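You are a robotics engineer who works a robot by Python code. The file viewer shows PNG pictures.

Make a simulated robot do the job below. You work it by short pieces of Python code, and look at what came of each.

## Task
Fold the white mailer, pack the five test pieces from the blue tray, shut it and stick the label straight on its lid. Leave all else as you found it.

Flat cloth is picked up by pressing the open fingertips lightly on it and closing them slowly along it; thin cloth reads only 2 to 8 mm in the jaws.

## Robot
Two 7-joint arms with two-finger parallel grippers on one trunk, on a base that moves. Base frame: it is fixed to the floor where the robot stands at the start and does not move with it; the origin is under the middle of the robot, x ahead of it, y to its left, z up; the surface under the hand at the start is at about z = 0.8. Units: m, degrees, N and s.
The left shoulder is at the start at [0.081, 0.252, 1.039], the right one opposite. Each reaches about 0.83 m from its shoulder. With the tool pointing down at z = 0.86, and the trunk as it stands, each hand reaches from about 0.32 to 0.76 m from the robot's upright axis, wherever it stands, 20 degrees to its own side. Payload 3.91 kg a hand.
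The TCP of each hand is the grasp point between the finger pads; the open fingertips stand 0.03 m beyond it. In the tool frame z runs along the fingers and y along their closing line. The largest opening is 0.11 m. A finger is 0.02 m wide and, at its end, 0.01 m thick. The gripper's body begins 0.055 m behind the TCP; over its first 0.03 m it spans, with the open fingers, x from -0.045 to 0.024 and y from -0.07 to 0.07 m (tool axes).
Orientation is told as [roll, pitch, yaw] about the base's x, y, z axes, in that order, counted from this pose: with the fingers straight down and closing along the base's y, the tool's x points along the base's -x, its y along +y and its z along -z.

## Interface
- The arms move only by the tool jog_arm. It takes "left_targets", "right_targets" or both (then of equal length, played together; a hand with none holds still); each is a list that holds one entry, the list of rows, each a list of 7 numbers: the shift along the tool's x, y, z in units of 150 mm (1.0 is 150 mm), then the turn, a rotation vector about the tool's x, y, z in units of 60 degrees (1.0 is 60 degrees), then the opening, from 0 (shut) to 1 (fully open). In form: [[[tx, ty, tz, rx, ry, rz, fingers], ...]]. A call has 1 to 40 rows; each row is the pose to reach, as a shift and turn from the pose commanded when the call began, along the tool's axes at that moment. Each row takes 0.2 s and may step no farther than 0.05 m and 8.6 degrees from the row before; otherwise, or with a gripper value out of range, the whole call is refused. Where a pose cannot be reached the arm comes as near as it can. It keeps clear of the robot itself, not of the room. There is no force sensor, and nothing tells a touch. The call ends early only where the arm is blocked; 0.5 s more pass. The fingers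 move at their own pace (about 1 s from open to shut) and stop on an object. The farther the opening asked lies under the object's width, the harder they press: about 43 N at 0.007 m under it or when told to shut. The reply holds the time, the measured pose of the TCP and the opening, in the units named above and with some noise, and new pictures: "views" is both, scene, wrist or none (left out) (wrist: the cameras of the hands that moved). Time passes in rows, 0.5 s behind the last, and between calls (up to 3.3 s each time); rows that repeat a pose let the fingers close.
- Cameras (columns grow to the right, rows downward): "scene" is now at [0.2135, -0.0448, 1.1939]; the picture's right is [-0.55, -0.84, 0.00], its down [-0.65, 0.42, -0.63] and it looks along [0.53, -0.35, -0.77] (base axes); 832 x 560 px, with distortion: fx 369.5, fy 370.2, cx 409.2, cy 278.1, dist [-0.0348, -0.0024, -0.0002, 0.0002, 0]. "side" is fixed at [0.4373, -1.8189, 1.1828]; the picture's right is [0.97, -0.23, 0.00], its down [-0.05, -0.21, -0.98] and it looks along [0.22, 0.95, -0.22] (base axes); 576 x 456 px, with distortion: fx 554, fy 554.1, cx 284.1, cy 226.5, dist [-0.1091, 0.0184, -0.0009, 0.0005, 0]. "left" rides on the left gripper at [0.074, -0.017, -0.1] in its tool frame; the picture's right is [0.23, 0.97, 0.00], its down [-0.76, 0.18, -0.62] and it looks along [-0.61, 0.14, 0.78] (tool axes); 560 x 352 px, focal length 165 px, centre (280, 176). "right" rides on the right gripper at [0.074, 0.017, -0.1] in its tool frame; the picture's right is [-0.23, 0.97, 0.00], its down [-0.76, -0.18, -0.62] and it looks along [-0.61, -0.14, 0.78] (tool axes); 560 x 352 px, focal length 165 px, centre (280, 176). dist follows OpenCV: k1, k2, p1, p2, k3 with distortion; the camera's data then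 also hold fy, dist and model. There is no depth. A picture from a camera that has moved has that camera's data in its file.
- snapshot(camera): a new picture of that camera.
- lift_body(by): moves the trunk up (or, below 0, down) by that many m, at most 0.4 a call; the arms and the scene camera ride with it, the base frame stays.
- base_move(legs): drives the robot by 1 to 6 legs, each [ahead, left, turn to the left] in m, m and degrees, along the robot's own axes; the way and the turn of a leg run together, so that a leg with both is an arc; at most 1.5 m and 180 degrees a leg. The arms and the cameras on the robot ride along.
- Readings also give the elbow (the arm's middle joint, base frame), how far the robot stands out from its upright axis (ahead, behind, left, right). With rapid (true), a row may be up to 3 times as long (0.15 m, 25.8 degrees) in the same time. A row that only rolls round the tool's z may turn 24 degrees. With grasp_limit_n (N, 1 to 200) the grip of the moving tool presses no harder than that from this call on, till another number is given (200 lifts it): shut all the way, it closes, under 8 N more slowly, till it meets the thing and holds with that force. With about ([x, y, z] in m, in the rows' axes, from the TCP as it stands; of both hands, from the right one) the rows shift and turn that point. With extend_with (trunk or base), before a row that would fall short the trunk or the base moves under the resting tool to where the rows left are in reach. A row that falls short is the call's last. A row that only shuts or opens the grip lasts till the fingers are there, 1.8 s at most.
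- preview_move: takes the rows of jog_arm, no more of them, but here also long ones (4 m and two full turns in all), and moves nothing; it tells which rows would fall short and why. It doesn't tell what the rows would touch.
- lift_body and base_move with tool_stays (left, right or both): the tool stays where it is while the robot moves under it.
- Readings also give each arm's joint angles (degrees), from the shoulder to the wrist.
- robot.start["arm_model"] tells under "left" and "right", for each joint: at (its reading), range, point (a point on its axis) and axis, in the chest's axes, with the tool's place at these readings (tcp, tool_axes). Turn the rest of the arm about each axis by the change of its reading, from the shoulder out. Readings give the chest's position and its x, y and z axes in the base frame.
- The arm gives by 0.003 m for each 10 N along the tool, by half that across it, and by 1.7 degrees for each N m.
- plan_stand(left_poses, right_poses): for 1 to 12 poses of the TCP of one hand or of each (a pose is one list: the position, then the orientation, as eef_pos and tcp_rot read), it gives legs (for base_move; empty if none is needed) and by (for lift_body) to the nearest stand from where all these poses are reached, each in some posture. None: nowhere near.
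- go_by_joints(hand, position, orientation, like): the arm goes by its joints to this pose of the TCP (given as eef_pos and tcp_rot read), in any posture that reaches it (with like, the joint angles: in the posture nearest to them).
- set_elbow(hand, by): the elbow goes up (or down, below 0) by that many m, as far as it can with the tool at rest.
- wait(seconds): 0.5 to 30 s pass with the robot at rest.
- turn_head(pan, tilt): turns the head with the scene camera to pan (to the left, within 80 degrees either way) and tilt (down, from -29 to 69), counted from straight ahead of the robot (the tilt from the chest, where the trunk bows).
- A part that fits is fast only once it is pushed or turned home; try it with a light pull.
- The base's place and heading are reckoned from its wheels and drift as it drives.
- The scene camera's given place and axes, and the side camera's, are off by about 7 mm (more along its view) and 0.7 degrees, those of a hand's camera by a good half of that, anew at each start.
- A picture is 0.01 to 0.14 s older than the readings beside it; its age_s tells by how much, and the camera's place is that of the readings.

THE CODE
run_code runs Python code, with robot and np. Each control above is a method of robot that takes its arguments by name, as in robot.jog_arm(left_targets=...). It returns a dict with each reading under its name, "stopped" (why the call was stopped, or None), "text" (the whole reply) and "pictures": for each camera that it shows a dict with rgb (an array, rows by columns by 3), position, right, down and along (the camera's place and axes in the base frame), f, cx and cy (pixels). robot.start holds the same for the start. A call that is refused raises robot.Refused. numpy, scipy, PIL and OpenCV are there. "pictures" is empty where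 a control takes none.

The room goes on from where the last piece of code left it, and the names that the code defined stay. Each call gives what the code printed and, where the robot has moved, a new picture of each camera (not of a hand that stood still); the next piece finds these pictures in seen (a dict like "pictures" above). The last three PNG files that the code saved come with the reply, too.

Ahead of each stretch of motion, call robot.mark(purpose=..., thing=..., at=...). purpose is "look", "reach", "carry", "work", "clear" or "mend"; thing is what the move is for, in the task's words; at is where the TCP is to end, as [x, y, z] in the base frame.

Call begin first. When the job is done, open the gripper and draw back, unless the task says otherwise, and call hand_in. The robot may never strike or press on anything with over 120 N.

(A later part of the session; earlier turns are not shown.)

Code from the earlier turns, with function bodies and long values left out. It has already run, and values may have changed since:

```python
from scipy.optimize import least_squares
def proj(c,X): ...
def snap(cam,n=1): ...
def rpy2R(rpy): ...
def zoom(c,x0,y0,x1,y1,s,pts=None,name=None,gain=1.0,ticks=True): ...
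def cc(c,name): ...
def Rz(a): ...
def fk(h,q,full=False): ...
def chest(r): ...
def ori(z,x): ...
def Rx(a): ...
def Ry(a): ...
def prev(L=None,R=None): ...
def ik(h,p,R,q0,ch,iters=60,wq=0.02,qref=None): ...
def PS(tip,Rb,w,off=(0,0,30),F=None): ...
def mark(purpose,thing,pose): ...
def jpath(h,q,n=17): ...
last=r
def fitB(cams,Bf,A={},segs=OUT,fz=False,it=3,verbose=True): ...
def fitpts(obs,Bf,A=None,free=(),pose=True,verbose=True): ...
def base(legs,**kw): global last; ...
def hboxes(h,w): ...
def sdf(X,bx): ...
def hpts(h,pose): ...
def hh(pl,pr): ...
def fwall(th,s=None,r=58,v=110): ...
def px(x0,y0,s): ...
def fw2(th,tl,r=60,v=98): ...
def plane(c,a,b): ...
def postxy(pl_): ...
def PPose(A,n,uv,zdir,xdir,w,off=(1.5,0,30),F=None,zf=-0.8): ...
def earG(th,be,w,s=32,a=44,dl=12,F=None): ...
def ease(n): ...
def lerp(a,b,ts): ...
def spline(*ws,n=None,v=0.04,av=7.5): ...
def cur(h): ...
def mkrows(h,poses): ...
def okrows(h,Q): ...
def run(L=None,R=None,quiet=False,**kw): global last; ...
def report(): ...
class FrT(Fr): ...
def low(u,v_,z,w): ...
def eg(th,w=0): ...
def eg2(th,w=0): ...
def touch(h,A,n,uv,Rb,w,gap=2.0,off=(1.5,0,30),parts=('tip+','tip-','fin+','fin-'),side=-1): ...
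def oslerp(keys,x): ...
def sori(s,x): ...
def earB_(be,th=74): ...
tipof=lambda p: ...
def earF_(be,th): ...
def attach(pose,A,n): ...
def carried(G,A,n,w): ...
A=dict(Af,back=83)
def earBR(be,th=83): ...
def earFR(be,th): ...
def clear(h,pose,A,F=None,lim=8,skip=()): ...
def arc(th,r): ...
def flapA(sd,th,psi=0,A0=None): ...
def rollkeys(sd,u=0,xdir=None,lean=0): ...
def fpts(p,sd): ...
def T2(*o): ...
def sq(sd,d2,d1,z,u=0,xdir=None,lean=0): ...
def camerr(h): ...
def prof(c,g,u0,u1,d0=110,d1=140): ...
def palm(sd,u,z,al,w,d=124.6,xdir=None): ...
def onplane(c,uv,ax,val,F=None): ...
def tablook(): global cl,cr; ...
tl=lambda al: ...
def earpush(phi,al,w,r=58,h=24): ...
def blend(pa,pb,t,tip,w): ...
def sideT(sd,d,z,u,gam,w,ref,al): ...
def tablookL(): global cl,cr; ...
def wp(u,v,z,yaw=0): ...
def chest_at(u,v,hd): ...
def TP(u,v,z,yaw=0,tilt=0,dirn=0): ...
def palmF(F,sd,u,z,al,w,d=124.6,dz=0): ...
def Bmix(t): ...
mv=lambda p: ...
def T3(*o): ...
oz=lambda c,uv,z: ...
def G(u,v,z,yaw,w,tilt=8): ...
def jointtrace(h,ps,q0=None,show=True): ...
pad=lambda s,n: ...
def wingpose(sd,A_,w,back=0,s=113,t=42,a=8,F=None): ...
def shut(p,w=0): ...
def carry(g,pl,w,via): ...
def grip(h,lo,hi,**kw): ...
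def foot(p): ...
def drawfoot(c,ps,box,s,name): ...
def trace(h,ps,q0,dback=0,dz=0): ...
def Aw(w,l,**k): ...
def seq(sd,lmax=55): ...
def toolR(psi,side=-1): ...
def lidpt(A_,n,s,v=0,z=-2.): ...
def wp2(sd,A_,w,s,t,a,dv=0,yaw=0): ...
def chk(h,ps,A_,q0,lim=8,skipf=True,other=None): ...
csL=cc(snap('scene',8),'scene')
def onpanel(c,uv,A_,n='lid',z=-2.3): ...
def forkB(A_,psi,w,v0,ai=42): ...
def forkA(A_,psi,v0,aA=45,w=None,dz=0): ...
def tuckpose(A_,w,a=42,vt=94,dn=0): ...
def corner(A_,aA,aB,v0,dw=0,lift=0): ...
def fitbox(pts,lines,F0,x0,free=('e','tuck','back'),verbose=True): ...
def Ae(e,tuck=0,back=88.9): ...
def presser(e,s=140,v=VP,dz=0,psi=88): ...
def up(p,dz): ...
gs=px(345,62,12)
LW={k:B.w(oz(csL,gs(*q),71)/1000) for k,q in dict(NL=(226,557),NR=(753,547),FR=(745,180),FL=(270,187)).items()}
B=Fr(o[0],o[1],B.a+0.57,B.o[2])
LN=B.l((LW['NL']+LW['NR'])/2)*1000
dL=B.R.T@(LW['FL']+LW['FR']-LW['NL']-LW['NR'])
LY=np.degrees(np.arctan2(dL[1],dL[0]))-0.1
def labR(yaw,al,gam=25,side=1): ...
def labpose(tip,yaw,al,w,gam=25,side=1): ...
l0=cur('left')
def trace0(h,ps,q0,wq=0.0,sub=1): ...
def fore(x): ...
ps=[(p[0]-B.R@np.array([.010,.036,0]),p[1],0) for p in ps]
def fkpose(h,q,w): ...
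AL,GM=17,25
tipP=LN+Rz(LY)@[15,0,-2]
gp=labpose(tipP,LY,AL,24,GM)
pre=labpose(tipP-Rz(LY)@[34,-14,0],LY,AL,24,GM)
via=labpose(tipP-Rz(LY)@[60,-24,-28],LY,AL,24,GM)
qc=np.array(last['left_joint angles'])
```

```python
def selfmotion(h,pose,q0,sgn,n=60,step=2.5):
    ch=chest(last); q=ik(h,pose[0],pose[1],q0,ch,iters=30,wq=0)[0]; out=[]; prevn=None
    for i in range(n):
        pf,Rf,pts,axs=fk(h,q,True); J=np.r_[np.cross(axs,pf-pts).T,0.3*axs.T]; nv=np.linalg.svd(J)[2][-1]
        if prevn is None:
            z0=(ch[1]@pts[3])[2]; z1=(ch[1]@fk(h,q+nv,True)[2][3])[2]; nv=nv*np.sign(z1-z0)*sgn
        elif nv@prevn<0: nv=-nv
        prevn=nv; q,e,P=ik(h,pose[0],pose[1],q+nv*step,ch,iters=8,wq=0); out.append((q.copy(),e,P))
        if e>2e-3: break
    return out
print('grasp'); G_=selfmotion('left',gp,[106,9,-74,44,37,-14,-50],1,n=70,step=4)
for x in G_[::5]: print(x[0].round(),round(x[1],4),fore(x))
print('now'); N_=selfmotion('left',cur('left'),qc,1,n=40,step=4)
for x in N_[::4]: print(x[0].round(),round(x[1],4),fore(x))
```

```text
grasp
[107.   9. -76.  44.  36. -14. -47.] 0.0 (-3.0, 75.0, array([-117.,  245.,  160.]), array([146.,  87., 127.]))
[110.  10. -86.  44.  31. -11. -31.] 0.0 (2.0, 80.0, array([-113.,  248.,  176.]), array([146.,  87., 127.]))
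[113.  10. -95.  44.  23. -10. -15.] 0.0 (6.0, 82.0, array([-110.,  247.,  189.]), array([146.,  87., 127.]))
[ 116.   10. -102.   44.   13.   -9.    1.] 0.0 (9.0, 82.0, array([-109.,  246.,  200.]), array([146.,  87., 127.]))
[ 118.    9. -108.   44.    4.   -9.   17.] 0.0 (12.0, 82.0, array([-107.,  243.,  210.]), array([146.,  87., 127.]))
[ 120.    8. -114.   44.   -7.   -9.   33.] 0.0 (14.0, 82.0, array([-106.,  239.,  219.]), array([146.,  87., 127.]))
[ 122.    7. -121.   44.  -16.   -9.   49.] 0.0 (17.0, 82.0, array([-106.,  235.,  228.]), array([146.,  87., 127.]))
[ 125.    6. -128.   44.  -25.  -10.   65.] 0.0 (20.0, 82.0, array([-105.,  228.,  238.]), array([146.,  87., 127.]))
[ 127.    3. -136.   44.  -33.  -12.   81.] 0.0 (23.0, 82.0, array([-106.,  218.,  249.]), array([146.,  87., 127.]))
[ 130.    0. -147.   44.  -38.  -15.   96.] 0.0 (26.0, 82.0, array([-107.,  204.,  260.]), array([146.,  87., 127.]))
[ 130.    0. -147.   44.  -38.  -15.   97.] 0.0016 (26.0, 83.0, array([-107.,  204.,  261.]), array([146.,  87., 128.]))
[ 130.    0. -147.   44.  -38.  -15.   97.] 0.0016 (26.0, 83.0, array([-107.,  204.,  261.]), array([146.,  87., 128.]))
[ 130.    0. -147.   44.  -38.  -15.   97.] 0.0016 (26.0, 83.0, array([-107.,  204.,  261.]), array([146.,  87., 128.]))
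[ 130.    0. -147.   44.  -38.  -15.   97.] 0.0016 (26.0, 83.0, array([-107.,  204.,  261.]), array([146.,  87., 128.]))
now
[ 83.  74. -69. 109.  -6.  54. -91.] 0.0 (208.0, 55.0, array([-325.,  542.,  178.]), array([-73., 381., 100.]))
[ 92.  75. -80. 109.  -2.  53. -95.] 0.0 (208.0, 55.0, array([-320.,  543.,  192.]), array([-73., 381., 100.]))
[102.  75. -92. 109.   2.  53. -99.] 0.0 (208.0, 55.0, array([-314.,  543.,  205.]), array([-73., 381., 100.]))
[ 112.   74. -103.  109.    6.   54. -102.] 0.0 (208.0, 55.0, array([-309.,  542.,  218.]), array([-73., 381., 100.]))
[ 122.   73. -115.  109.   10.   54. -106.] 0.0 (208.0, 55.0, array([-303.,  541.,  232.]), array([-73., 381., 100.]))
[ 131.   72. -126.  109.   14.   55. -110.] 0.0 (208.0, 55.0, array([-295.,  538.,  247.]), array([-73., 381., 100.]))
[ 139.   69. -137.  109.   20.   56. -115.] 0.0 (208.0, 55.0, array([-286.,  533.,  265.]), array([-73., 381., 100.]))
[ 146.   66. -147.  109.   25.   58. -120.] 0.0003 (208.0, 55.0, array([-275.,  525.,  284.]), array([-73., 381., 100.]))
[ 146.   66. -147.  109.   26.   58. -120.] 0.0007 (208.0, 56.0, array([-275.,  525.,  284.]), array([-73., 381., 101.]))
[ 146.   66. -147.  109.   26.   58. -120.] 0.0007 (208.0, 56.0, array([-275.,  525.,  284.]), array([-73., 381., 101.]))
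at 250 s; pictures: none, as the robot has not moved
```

```python
l0=cur('left')
for AL,GM in ((24,25),(24,30),(22,30)):
    tipP=LN+Rz(LY)@[15,0,0]
    gp=labpose(tipP,LY,AL,28,GM); pre=labpose(tipP-Rz(LY)@[34,-14,-2],LY,AL,28,GM)
    path=spline(l0,blend(l0,pre,0.4,(10,160,150),18),blend(l0,pre,0.92,(185,62,138),28),blend(l0,pre,1,(262,18,96),28),pre,v=0.04,av=8)
    o=trace0('left',path+[gp],last['left_joint angles'])
    print(AL,GM,len(path),prev(L=path+[gp]))
    for p,x in list(zip(path+[gp],o))[-8:]: print('  ',tipof(p).round(),x[0].round(),round(x[1],3),fore(x),clear('left',p,A,lim=22,skip=('wL','wR','eBL','eFL','iL','base','sL')),hh(p,cur('right')))
```

```text
24 25 17 every row is in reach
   [118. 105. 143.] [ 89.  55. -61. 114.  28. -23. -52.] 0.0 (107.0, 91.0, array([-242.,  484.,  142.]), array([-48., 246., 176.])) {} 193.3
   [145.  87. 141.] [ 92.  48. -61. 110.  30. -31. -49.] 0.0 (94.0, 79.0, array([-214.,  456.,  136.]), array([-28., 216., 187.])) {'oL/body': 21.5} 183.1
   [176.  67. 139.] [ 95.  41. -61. 103.  32. -38. -46.] 0.0 (87.0, 77.0, array([-186.,  422.,  134.]), array([ -1., 184., 199.])) {} 160.9
   [208.  48. 130.] [ 97.  34. -61.  95.  33. -41. -45.] 0.0 (79.0, 78.0, array([-163.,  387.,  135.]), array([ 30., 156., 202.])) {} 152.8
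   [238.  31. 112.] [ 99.  28. -62.  85.  34. -40. -45.] 0.0 (56.0, 77.0, array([-148.,  354.,  134.]), array([ 60., 133., 190.])) {} 152.4
   [268.  15.  92.] [100.  22. -63.  74.  35. -36. -48.] 0.0 (35.0, 79.0, array([-136.,  322.,  135.]), array([ 90., 115., 174.])) {} 153.4
   [299.   2.  73.] [102.  16. -66.  60.  40. -29. -54.] 0.0 (16.0, 86.0, array([-126.,  286.,  142.]), array([121., 102., 154.])) {} 158.1
   [333. -14.  71.] [107.   8. -70.  42.  55. -22. -67.] 0.0 (16.0, 94.0, array([-115.,  236.,  166.]), array([155.,  87., 152.])) {} 158.8
24 30 17 every row is in reach
   [119. 105. 143.] [103.  58. -77. 112.  23. -14. -40.] 0.0 (115.0, 116.0, array([-235.,  493.,  183.]), array([-37., 256., 175.])) {} 193.3
   [146.  86. 141.] [106.  52. -78. 108.  28. -21. -37.] 0.0 (101.0, 124.0, array([-208.,  469.,  186.]), array([-17., 227., 186.])) {'oL/body': 21.9} 189.6
   [177.  66. 139.] [109.  46. -80. 101.  33. -26. -35.] 0.0 (92.0, 132.0, array([-181.,  440.,  191.]), array([ 10., 197., 197.])) {} 168.6
   [209.  48. 130.] [111.  39. -81.  92.  38. -28. -35.] 0.0 (82.0, 134.0, array([-157.,  407.,  194.]), array([ 40., 171., 198.])) {} 160.9
   [238.  30. 111.] [111.  33. -82.  83.  40. -26. -35.] 0.0 (65.0, 126.0, array([-141.,  375.,  191.]), array([ 69., 149., 186.])) {} 163.8
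   [268.  15.  92.] [112.  26. -85.  72.  45. -22. -39.] 0.0 (48.0, 114.0, array([-127.,  341.,  191.]), array([ 99., 132., 170.])) {} 168.9
   [299.   2.  73.] [114.  19. -92.  58.  56. -14. -46.] 0.0 (34.0, 102.0, array([-115.,  301.,  198.]), array([130., 119., 151.])) {} 176.5
   [333. -14.  71.] [116.   9. -96.  38. 103. -11. -90.] 0.0 (26.0, 102.0, array([-108.,  240.,  202.]), array([163., 104., 149.])) {} 180.3
22 30 17 every row is in reach
   [120. 104. 143.] [ 98.  57. -72. 112.  24. -14. -44.] 0.0 (112.0, 108.0, array([-237.,  490.,  170.]), array([-37., 255., 171.])) {} 192.9
   [147.  86. 141.] [101.  51. -73. 107.  28. -21. -41.] 0.0 (97.0, 112.0, array([-210.,  466.,  169.]), array([-17., 226., 181.])) {'oL/body': 19.4} 189.3
   [179.  66. 139.] [104.  45. -74. 101.  32. -27. -39.] 0.0 (87.0, 116.0, array([-183.,  437.,  171.]), array([ 10., 196., 191.])) {} 168.2
   [210.  47. 129.] [106.  38. -75.  93.  36. -29. -39.] 0.0 (76.0, 117.0, array([-161.,  405.,  173.]), array([ 39., 170., 192.])) {} 160.6
   [239.  30. 111.] [107.  32. -76.  83.  38. -27. -39.] 0.0 (59.0, 112.0, array([-145.,  373.,  170.]), array([ 67., 149., 180.])) {} 163.4
   [269.  15.  92.] [108.  26. -79.  72.  41. -23. -42.] 0.0 (42.0, 104.0, array([-131.,  340.,  171.]), array([ 97., 132., 164.])) {} 168.4
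   [299.   2.  73.] [110.  19. -85.  59.  51. -16. -48.] 0.0 (26.0, 93.0, array([-119.,  302.,  179.]), array([127., 119., 145.])) {} 175.9
   [333. -14.  71.] [115.   9. -96.  39.  99.  -8. -87.] 0.0 (20.0, 97.0, array([-109.,  243.,  199.]), array([161., 104., 143.])) {} 179.8
at 250 s; pictures: scene, side
```

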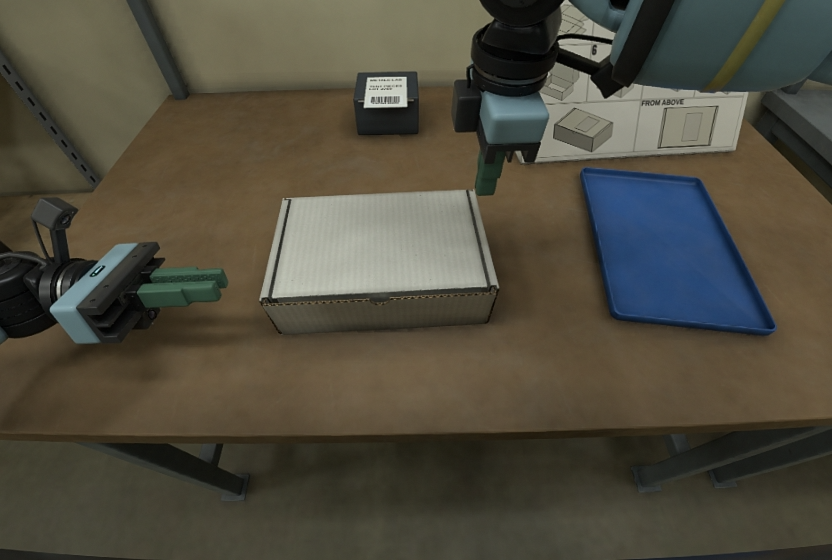

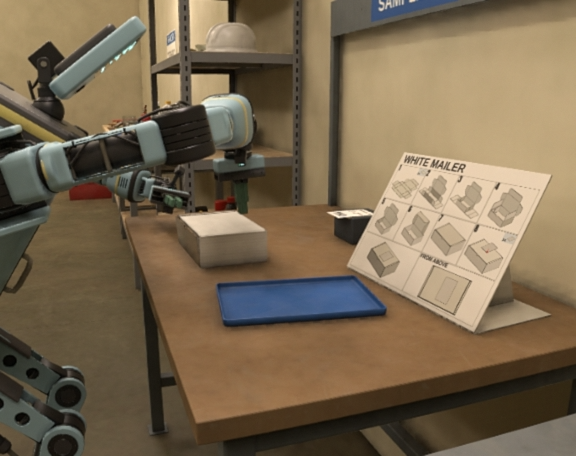

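```python
AL,GM=24,27
tipP=LN+Rz(LY)@[15,0,0]
gp=labpose(tipP,LY,AL,28,GM); pre=labpose(tipP-Rz(LY)@[40,-14,-10],LY,AL,28,GM)
path=spline(l0,blend(l0,pre,0.4,(10,160,150),18),blend(l0,pre,0.92,(185,62,138),28),blend(l0,pre,1,(258,20,102),28),pre,v=0.04,av=8)
o=trace0('left',path+[gp],last['left_joint angles'])
print(min(fore(x)[0] for x in o),[clear('left',p,A,lim=18) for p in path if clear('left',p,A,lim=18)],prev(L=path))
mark('reach','label',gp)
r=run(L=path)
print(fore(fkpose('left',r['left_joint angles'],28)[1]))
cs=cc(snap('scene',5),'scene'); cl=cc(snap('left',6),'left'); cd=cc(snap('side',6),'side')
LP=np.array([LW[k] for k in('NL','NR','FR','FL')])
zoom(cl,100,0,420,230,4,name='a.png',pts=LP); zoom(cd,160,150,400,290,5,name='b.png',pts=LP); zoom(cs,280,40,460,180,6,name='c.png',pts=LP)
```

```text
20.0 [] every row is in reach
t 254.1 left tip [292.1   4.5  82.8] err [-1.2  2.5  1.6] [-0.3  0.4  0.2] w 0.029 q [105.  19. -71.  63.  44. -27. -52.]
t 254.1 right tip [  27.1 -124.9  120.8] err [ 1.9 -1.3 -4.3] [-0.2 -0.5 -0.2] w 0.0003 q [137.  22. -94.  87.  99. -90. -28.]
(30.0, 98.0, array([-125.,  303.,  158.]), array([119., 113., 163.]))
at 254 s; pictures: scene, left, side, a.png, b.png, c.png
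```

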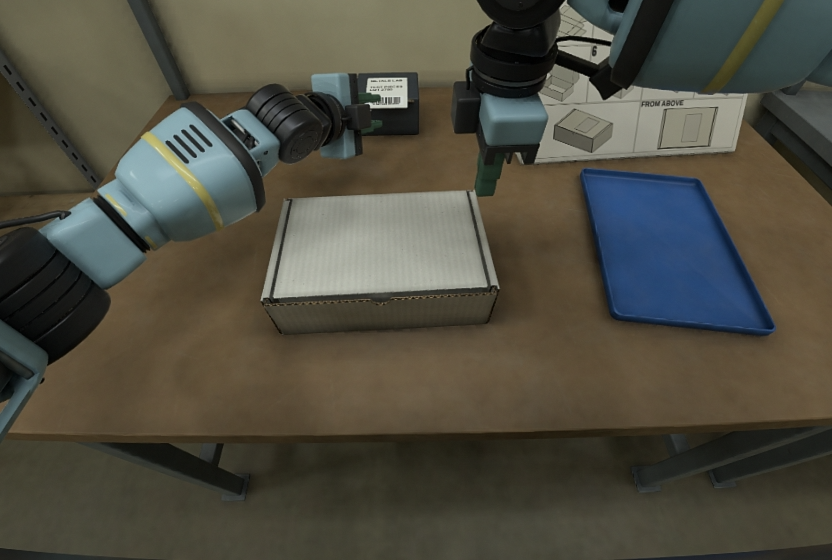

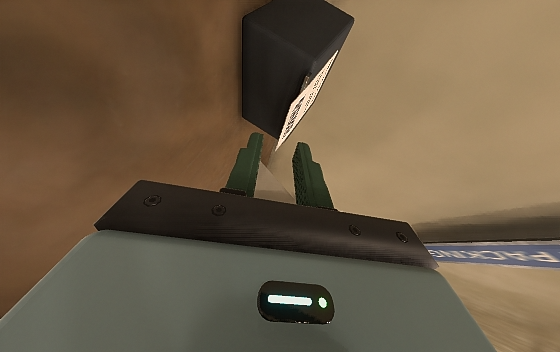

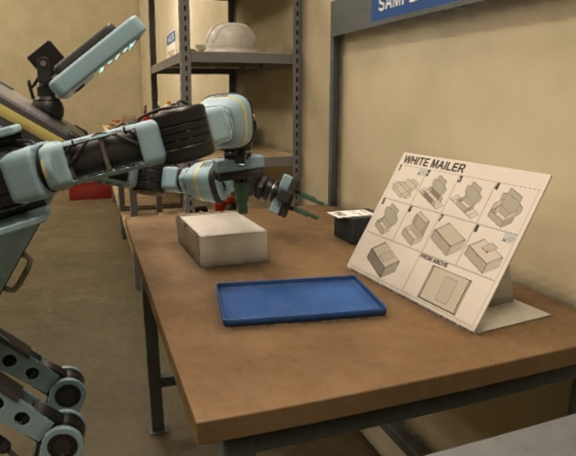

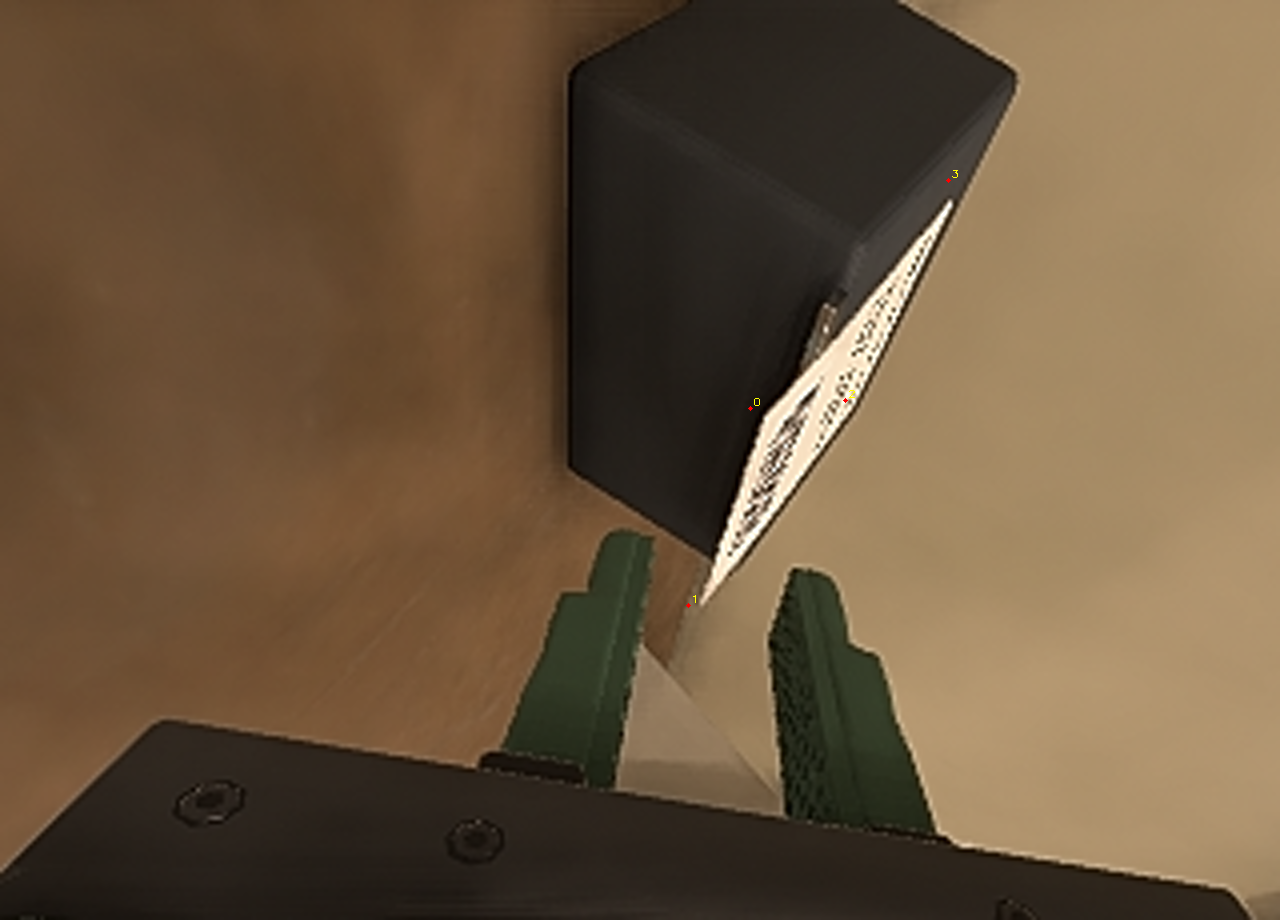

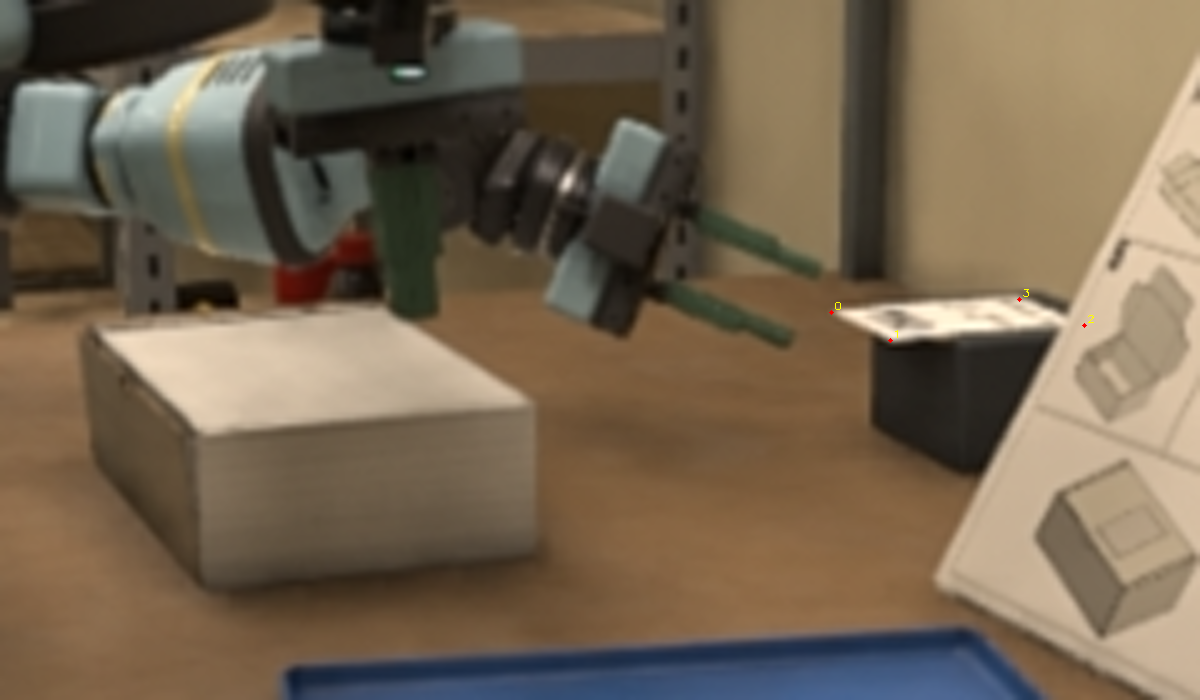

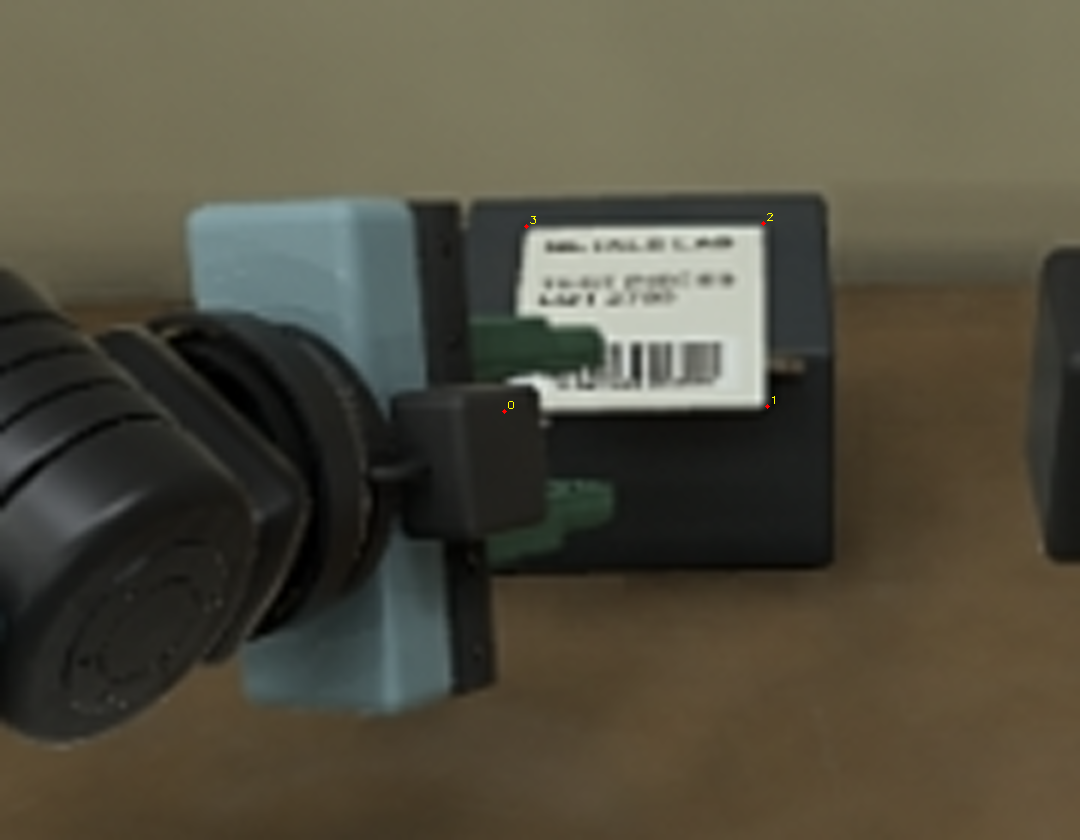

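```python
hl=px(100,0,4)
obsL=[hl(765,418),hl(701,606),hl(853,410),hl(950,200)]
LOC=np.array([[0,38.65,0],[0,-38.65,0],[118.6,-38.65,0],[118.6,38.65,0]])
def lab3(z): return z[:3]+LOC@(Rz(z[3])@Ry(z[4] if len(z)>4 else 0)@Rx(z[5] if len(z)>5 else 0)).T
s=least_squares(lambda z:(proj(cl,B.w(lab3(z)/1000))-obsL).ravel(),np.r_[LN,LY]); print(s.x.round(1),s.fun.round(2))
s2=least_squares(lambda z:np.r_[(proj(cl,B.w(lab3(z)/1000))-obsL).ravel(),(proj(csL,B.w(lab3(z)/1000))-[gs(226,557),gs(753,547),gs(745,180),gs(270,187)]).ravel()],np.r_[LN,LY]); print(s2.x.round(1),s2.fun.round(2))
for z in (72,73,74): print(z,'rod front',onplane(cl,hl(822,305),2,z-1.5).round(1),'disp corner',onplane(cl,hl(570,465),2,-1.6).round(1),onplane(cl,hl(572,72),2,-1.6).round(1))
```

```text
[323.9 -17.5  73.5  -2.8] [ 0.39  0.13 -0.18  0.16 -0.74 -0.63  0.18  0.14]
[317.5 -11.7  73.9  -3.2] [-1.   -0.48 -1.95  1.83 -1.21 -0.41  0.66 -1.71 -0.21 -1.53  0.07 -1.17  0.95 -1.35  0.9  -1.47]
72 rod front [350.2  32.7  70.5] disp corner [356.  -77.2  -1.6] [360.3  41.2  -1.6]
73 rod front [346.2  35.5  71.5] disp corner [356.  -77.2  -1.6] [360.3  41.2  -1.6]
74 rod front [342.1  38.4  72.5] disp corner [356.  -77.2  -1.6] [360.3  41.2  -1.6]
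at 254 s; pictures: none, as the robot has not moved
```

```python
Rr=rpy2R(last['left_tcp_rot']); pr=np.array(last['left_eef_pos']); w=last['left_width']
tips=np.array([pr+Rr@np.array([x,sg*(w/2+d),.03]) for sg in(1,-1) for x in(-.0085,.0115) for d in(0,.01)])
zoom(cd,290,190,360,230,16,name='a.png',pts=np.r_[tips,LP]); zoom(cs,350,70,420,140,14,name='b.png',pts=np.r_[tips,LP],gain=1.4); zoom(cl,220,100,340,190,9,name='c.png',pts=tips)
```

```text
at 254 s; pictures: a.png, b.png, c.png
```

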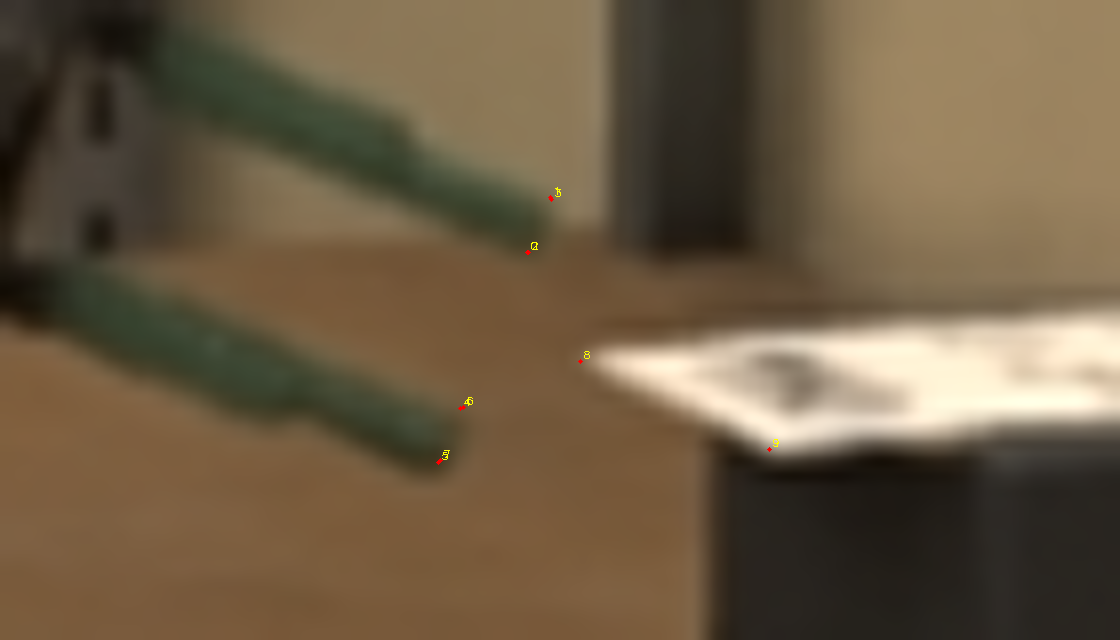

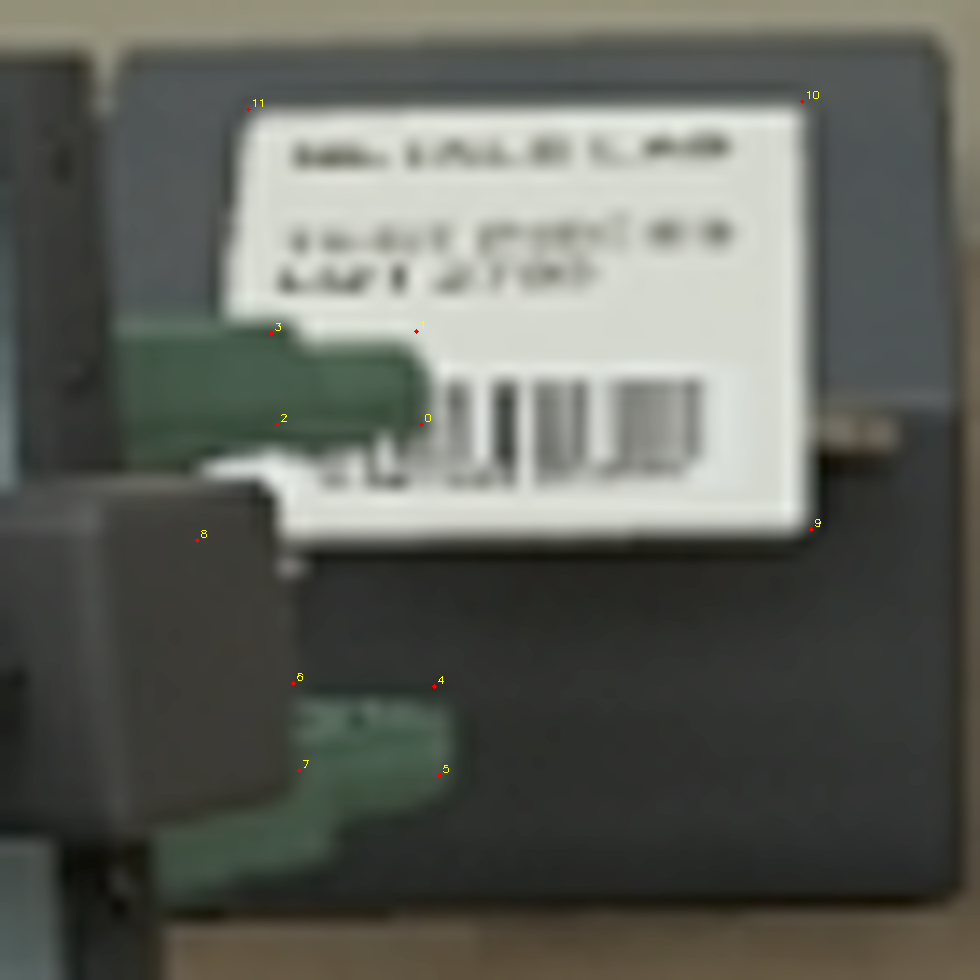

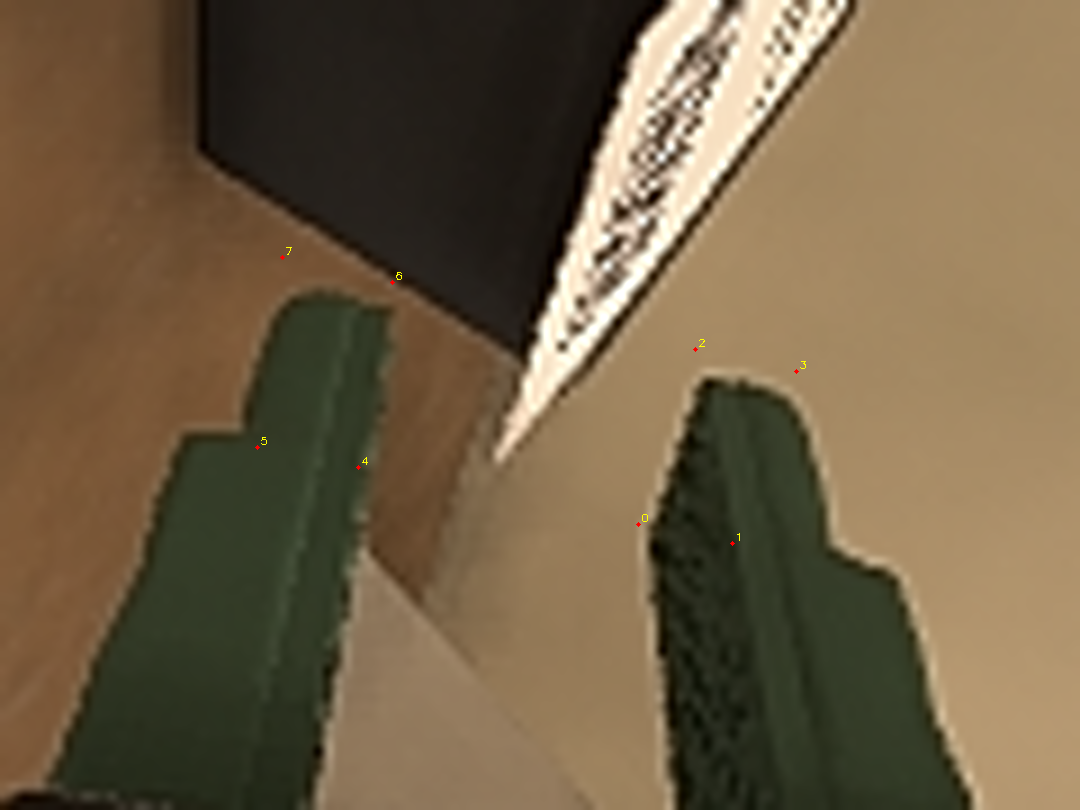

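```python
gp=labpose((335.5,-13.5,71),LY,AL,28,GM)
path=[labpose((306,-3,76.5),LY,AL,28,GM),labpose((322,-9,72.5),LY,AL,28,GM),labpose((332,-12.5,71.2),LY,AL,28,GM),gp]
print(prev(L=path),[fore(x)[0] for x in trace0('left',path,last['left_joint angles'])])
r=run(L=path)
cs=cc(snap('scene',5),'scene'); cl=cc(snap('left',6),'left'); cd=cc(snap('side',6),'side')
zoom(cl,180,40,380,230,5,name='a.png'); zoom(cd,290,190,380,240,12,name='b.png'); zoom(cs,340,60,430,140,12,name='c.png',gain=1.3)
```

```text
every row is in reach [22.0, 19.0, 19.0, 19.0]
t 255.4 left tip [336.5 -12.8  69.7] err [ 1.7  2.  -1.5] [-0.3  0.4  0.2] w 0.029 q [109.   8. -75.  38.  69. -18. -76.]
t 255.4 right tip [  27.2 -125.   120.6] err [ 2.  -1.4 -4.5] [-0.2 -0.5 -0.2] w 0.0003 q [137.  22. -94.  87.  99. -90. -28.]
at 255 s; pictures: scene, left, side, a.png, b.png, c.png
```

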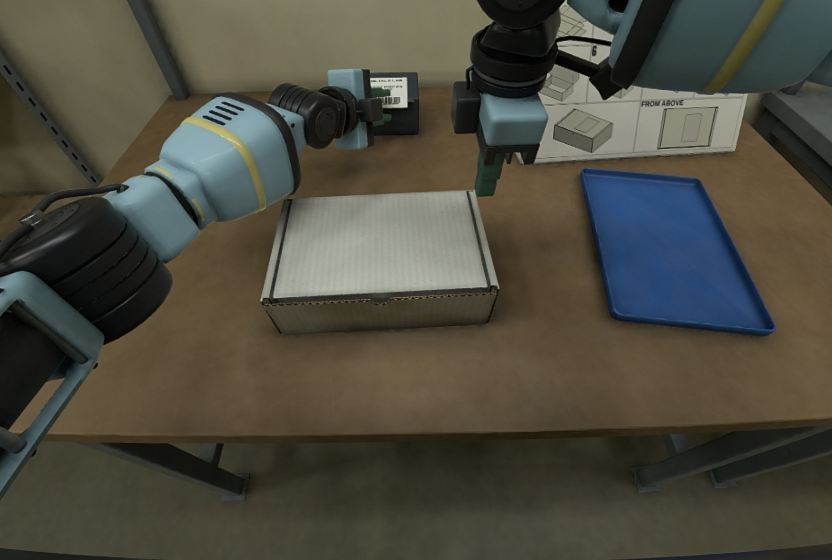

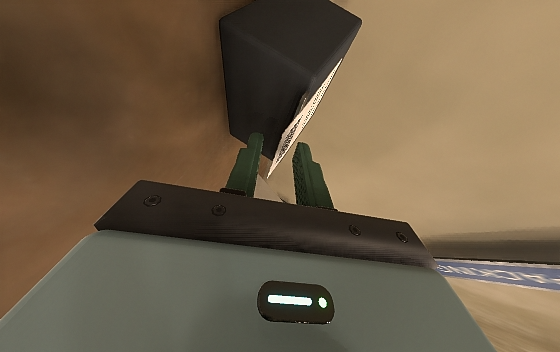

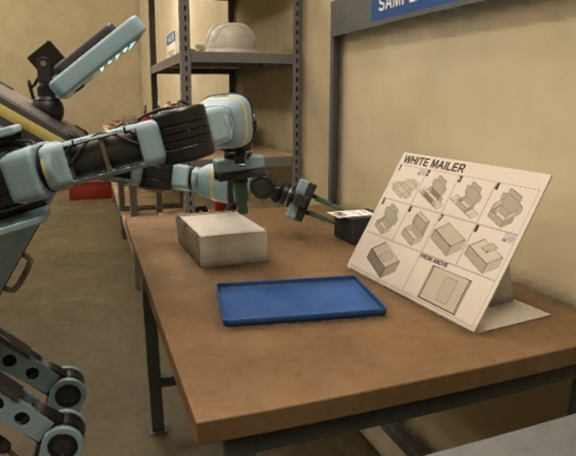

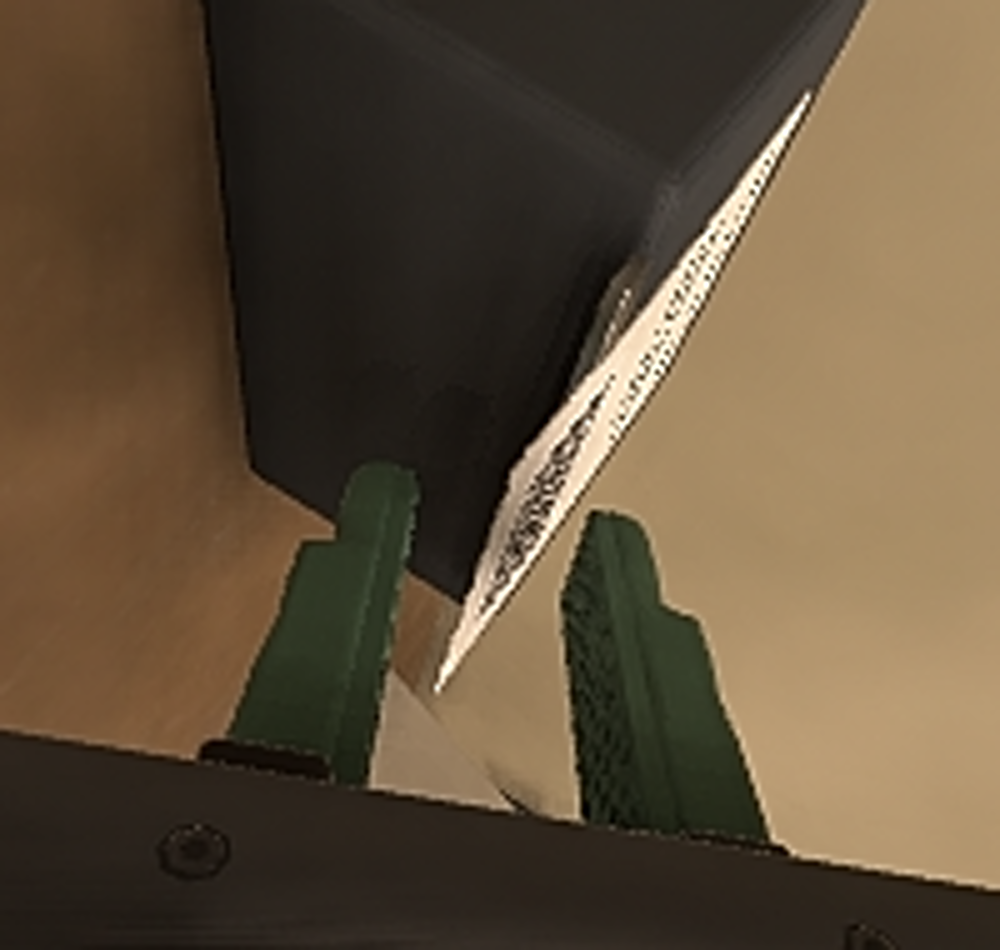

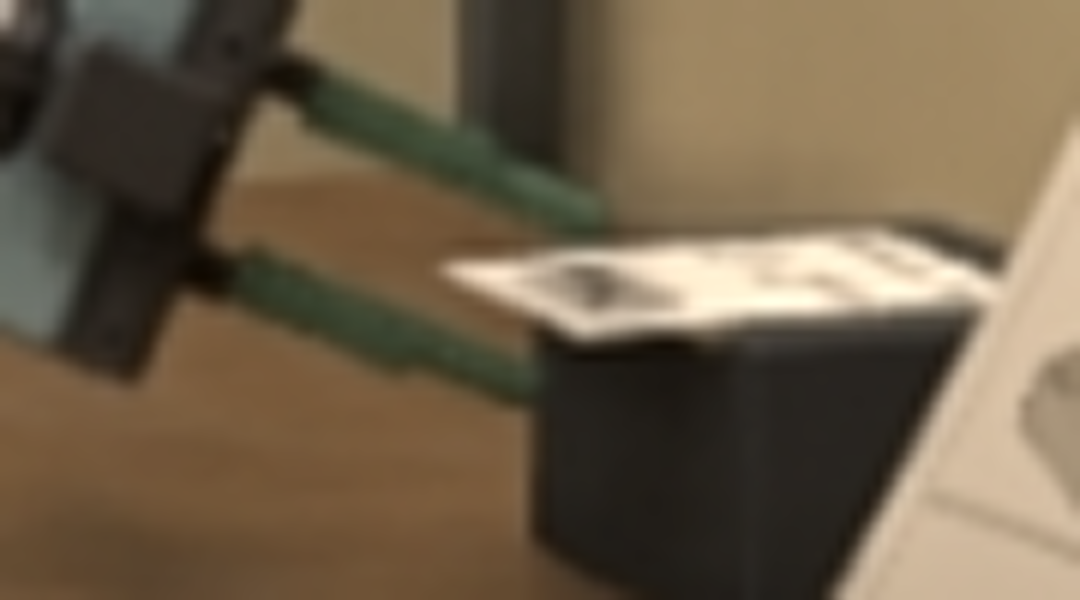

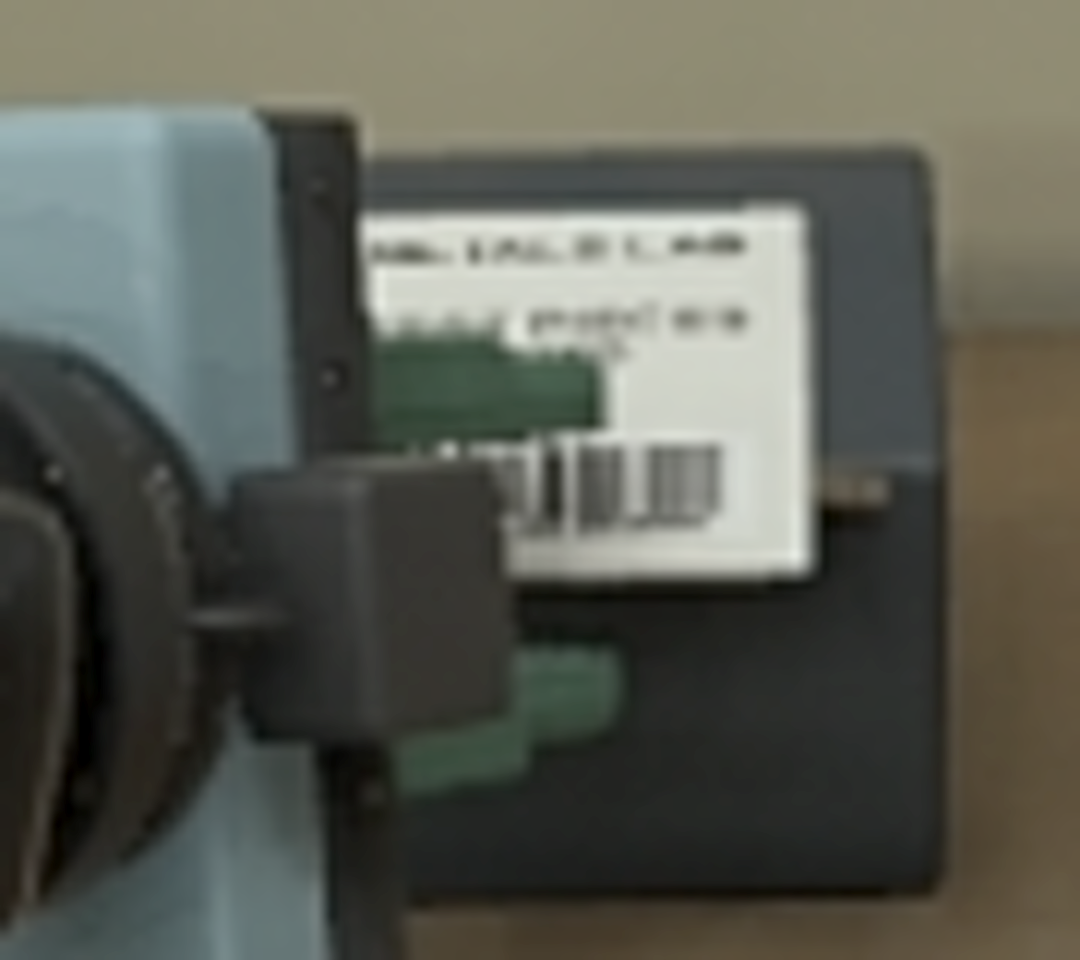

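```python
g1=labpose((334.5,-13.5,77),LY,AL-1,0,GM)
mark('reach','label',g1)
r=run(L=[labpose((335,-13.5,75),LY,AL-0.5,0,GM),g1,g1,g1,g1],grasp_limit_n=10)
cs=cc(snap('scene',5),'scene'); cl=cc(snap('left',6),'left'); cd=cc(snap('side',6),'side')
zoom(cl,180,40,380,230,5,name='a.png'); zoom(cd,290,190,380,240,12,name='b.png'); zoom(cs,340,60,430,140,12,name='c.png',gain=1.3)
```

```text
t 256.8 left tip [334.6 -12.7  75.7] err [ 0.8  2.1 -1.4] [-0.3  0.3  0.2] w 0.0071 q [109.   8. -76.  40.  65. -18. -72.]
t 256.8 right tip [  27.2 -125.2  120.6] err [ 2.  -1.6 -4.5] [-0.2 -0.3 -0.2] w 0.0003 q [137.  22. -94.  87.  99. -90. -28.]
at 257 s; pictures: scene, left, side, a.png, b.png, c.png
```

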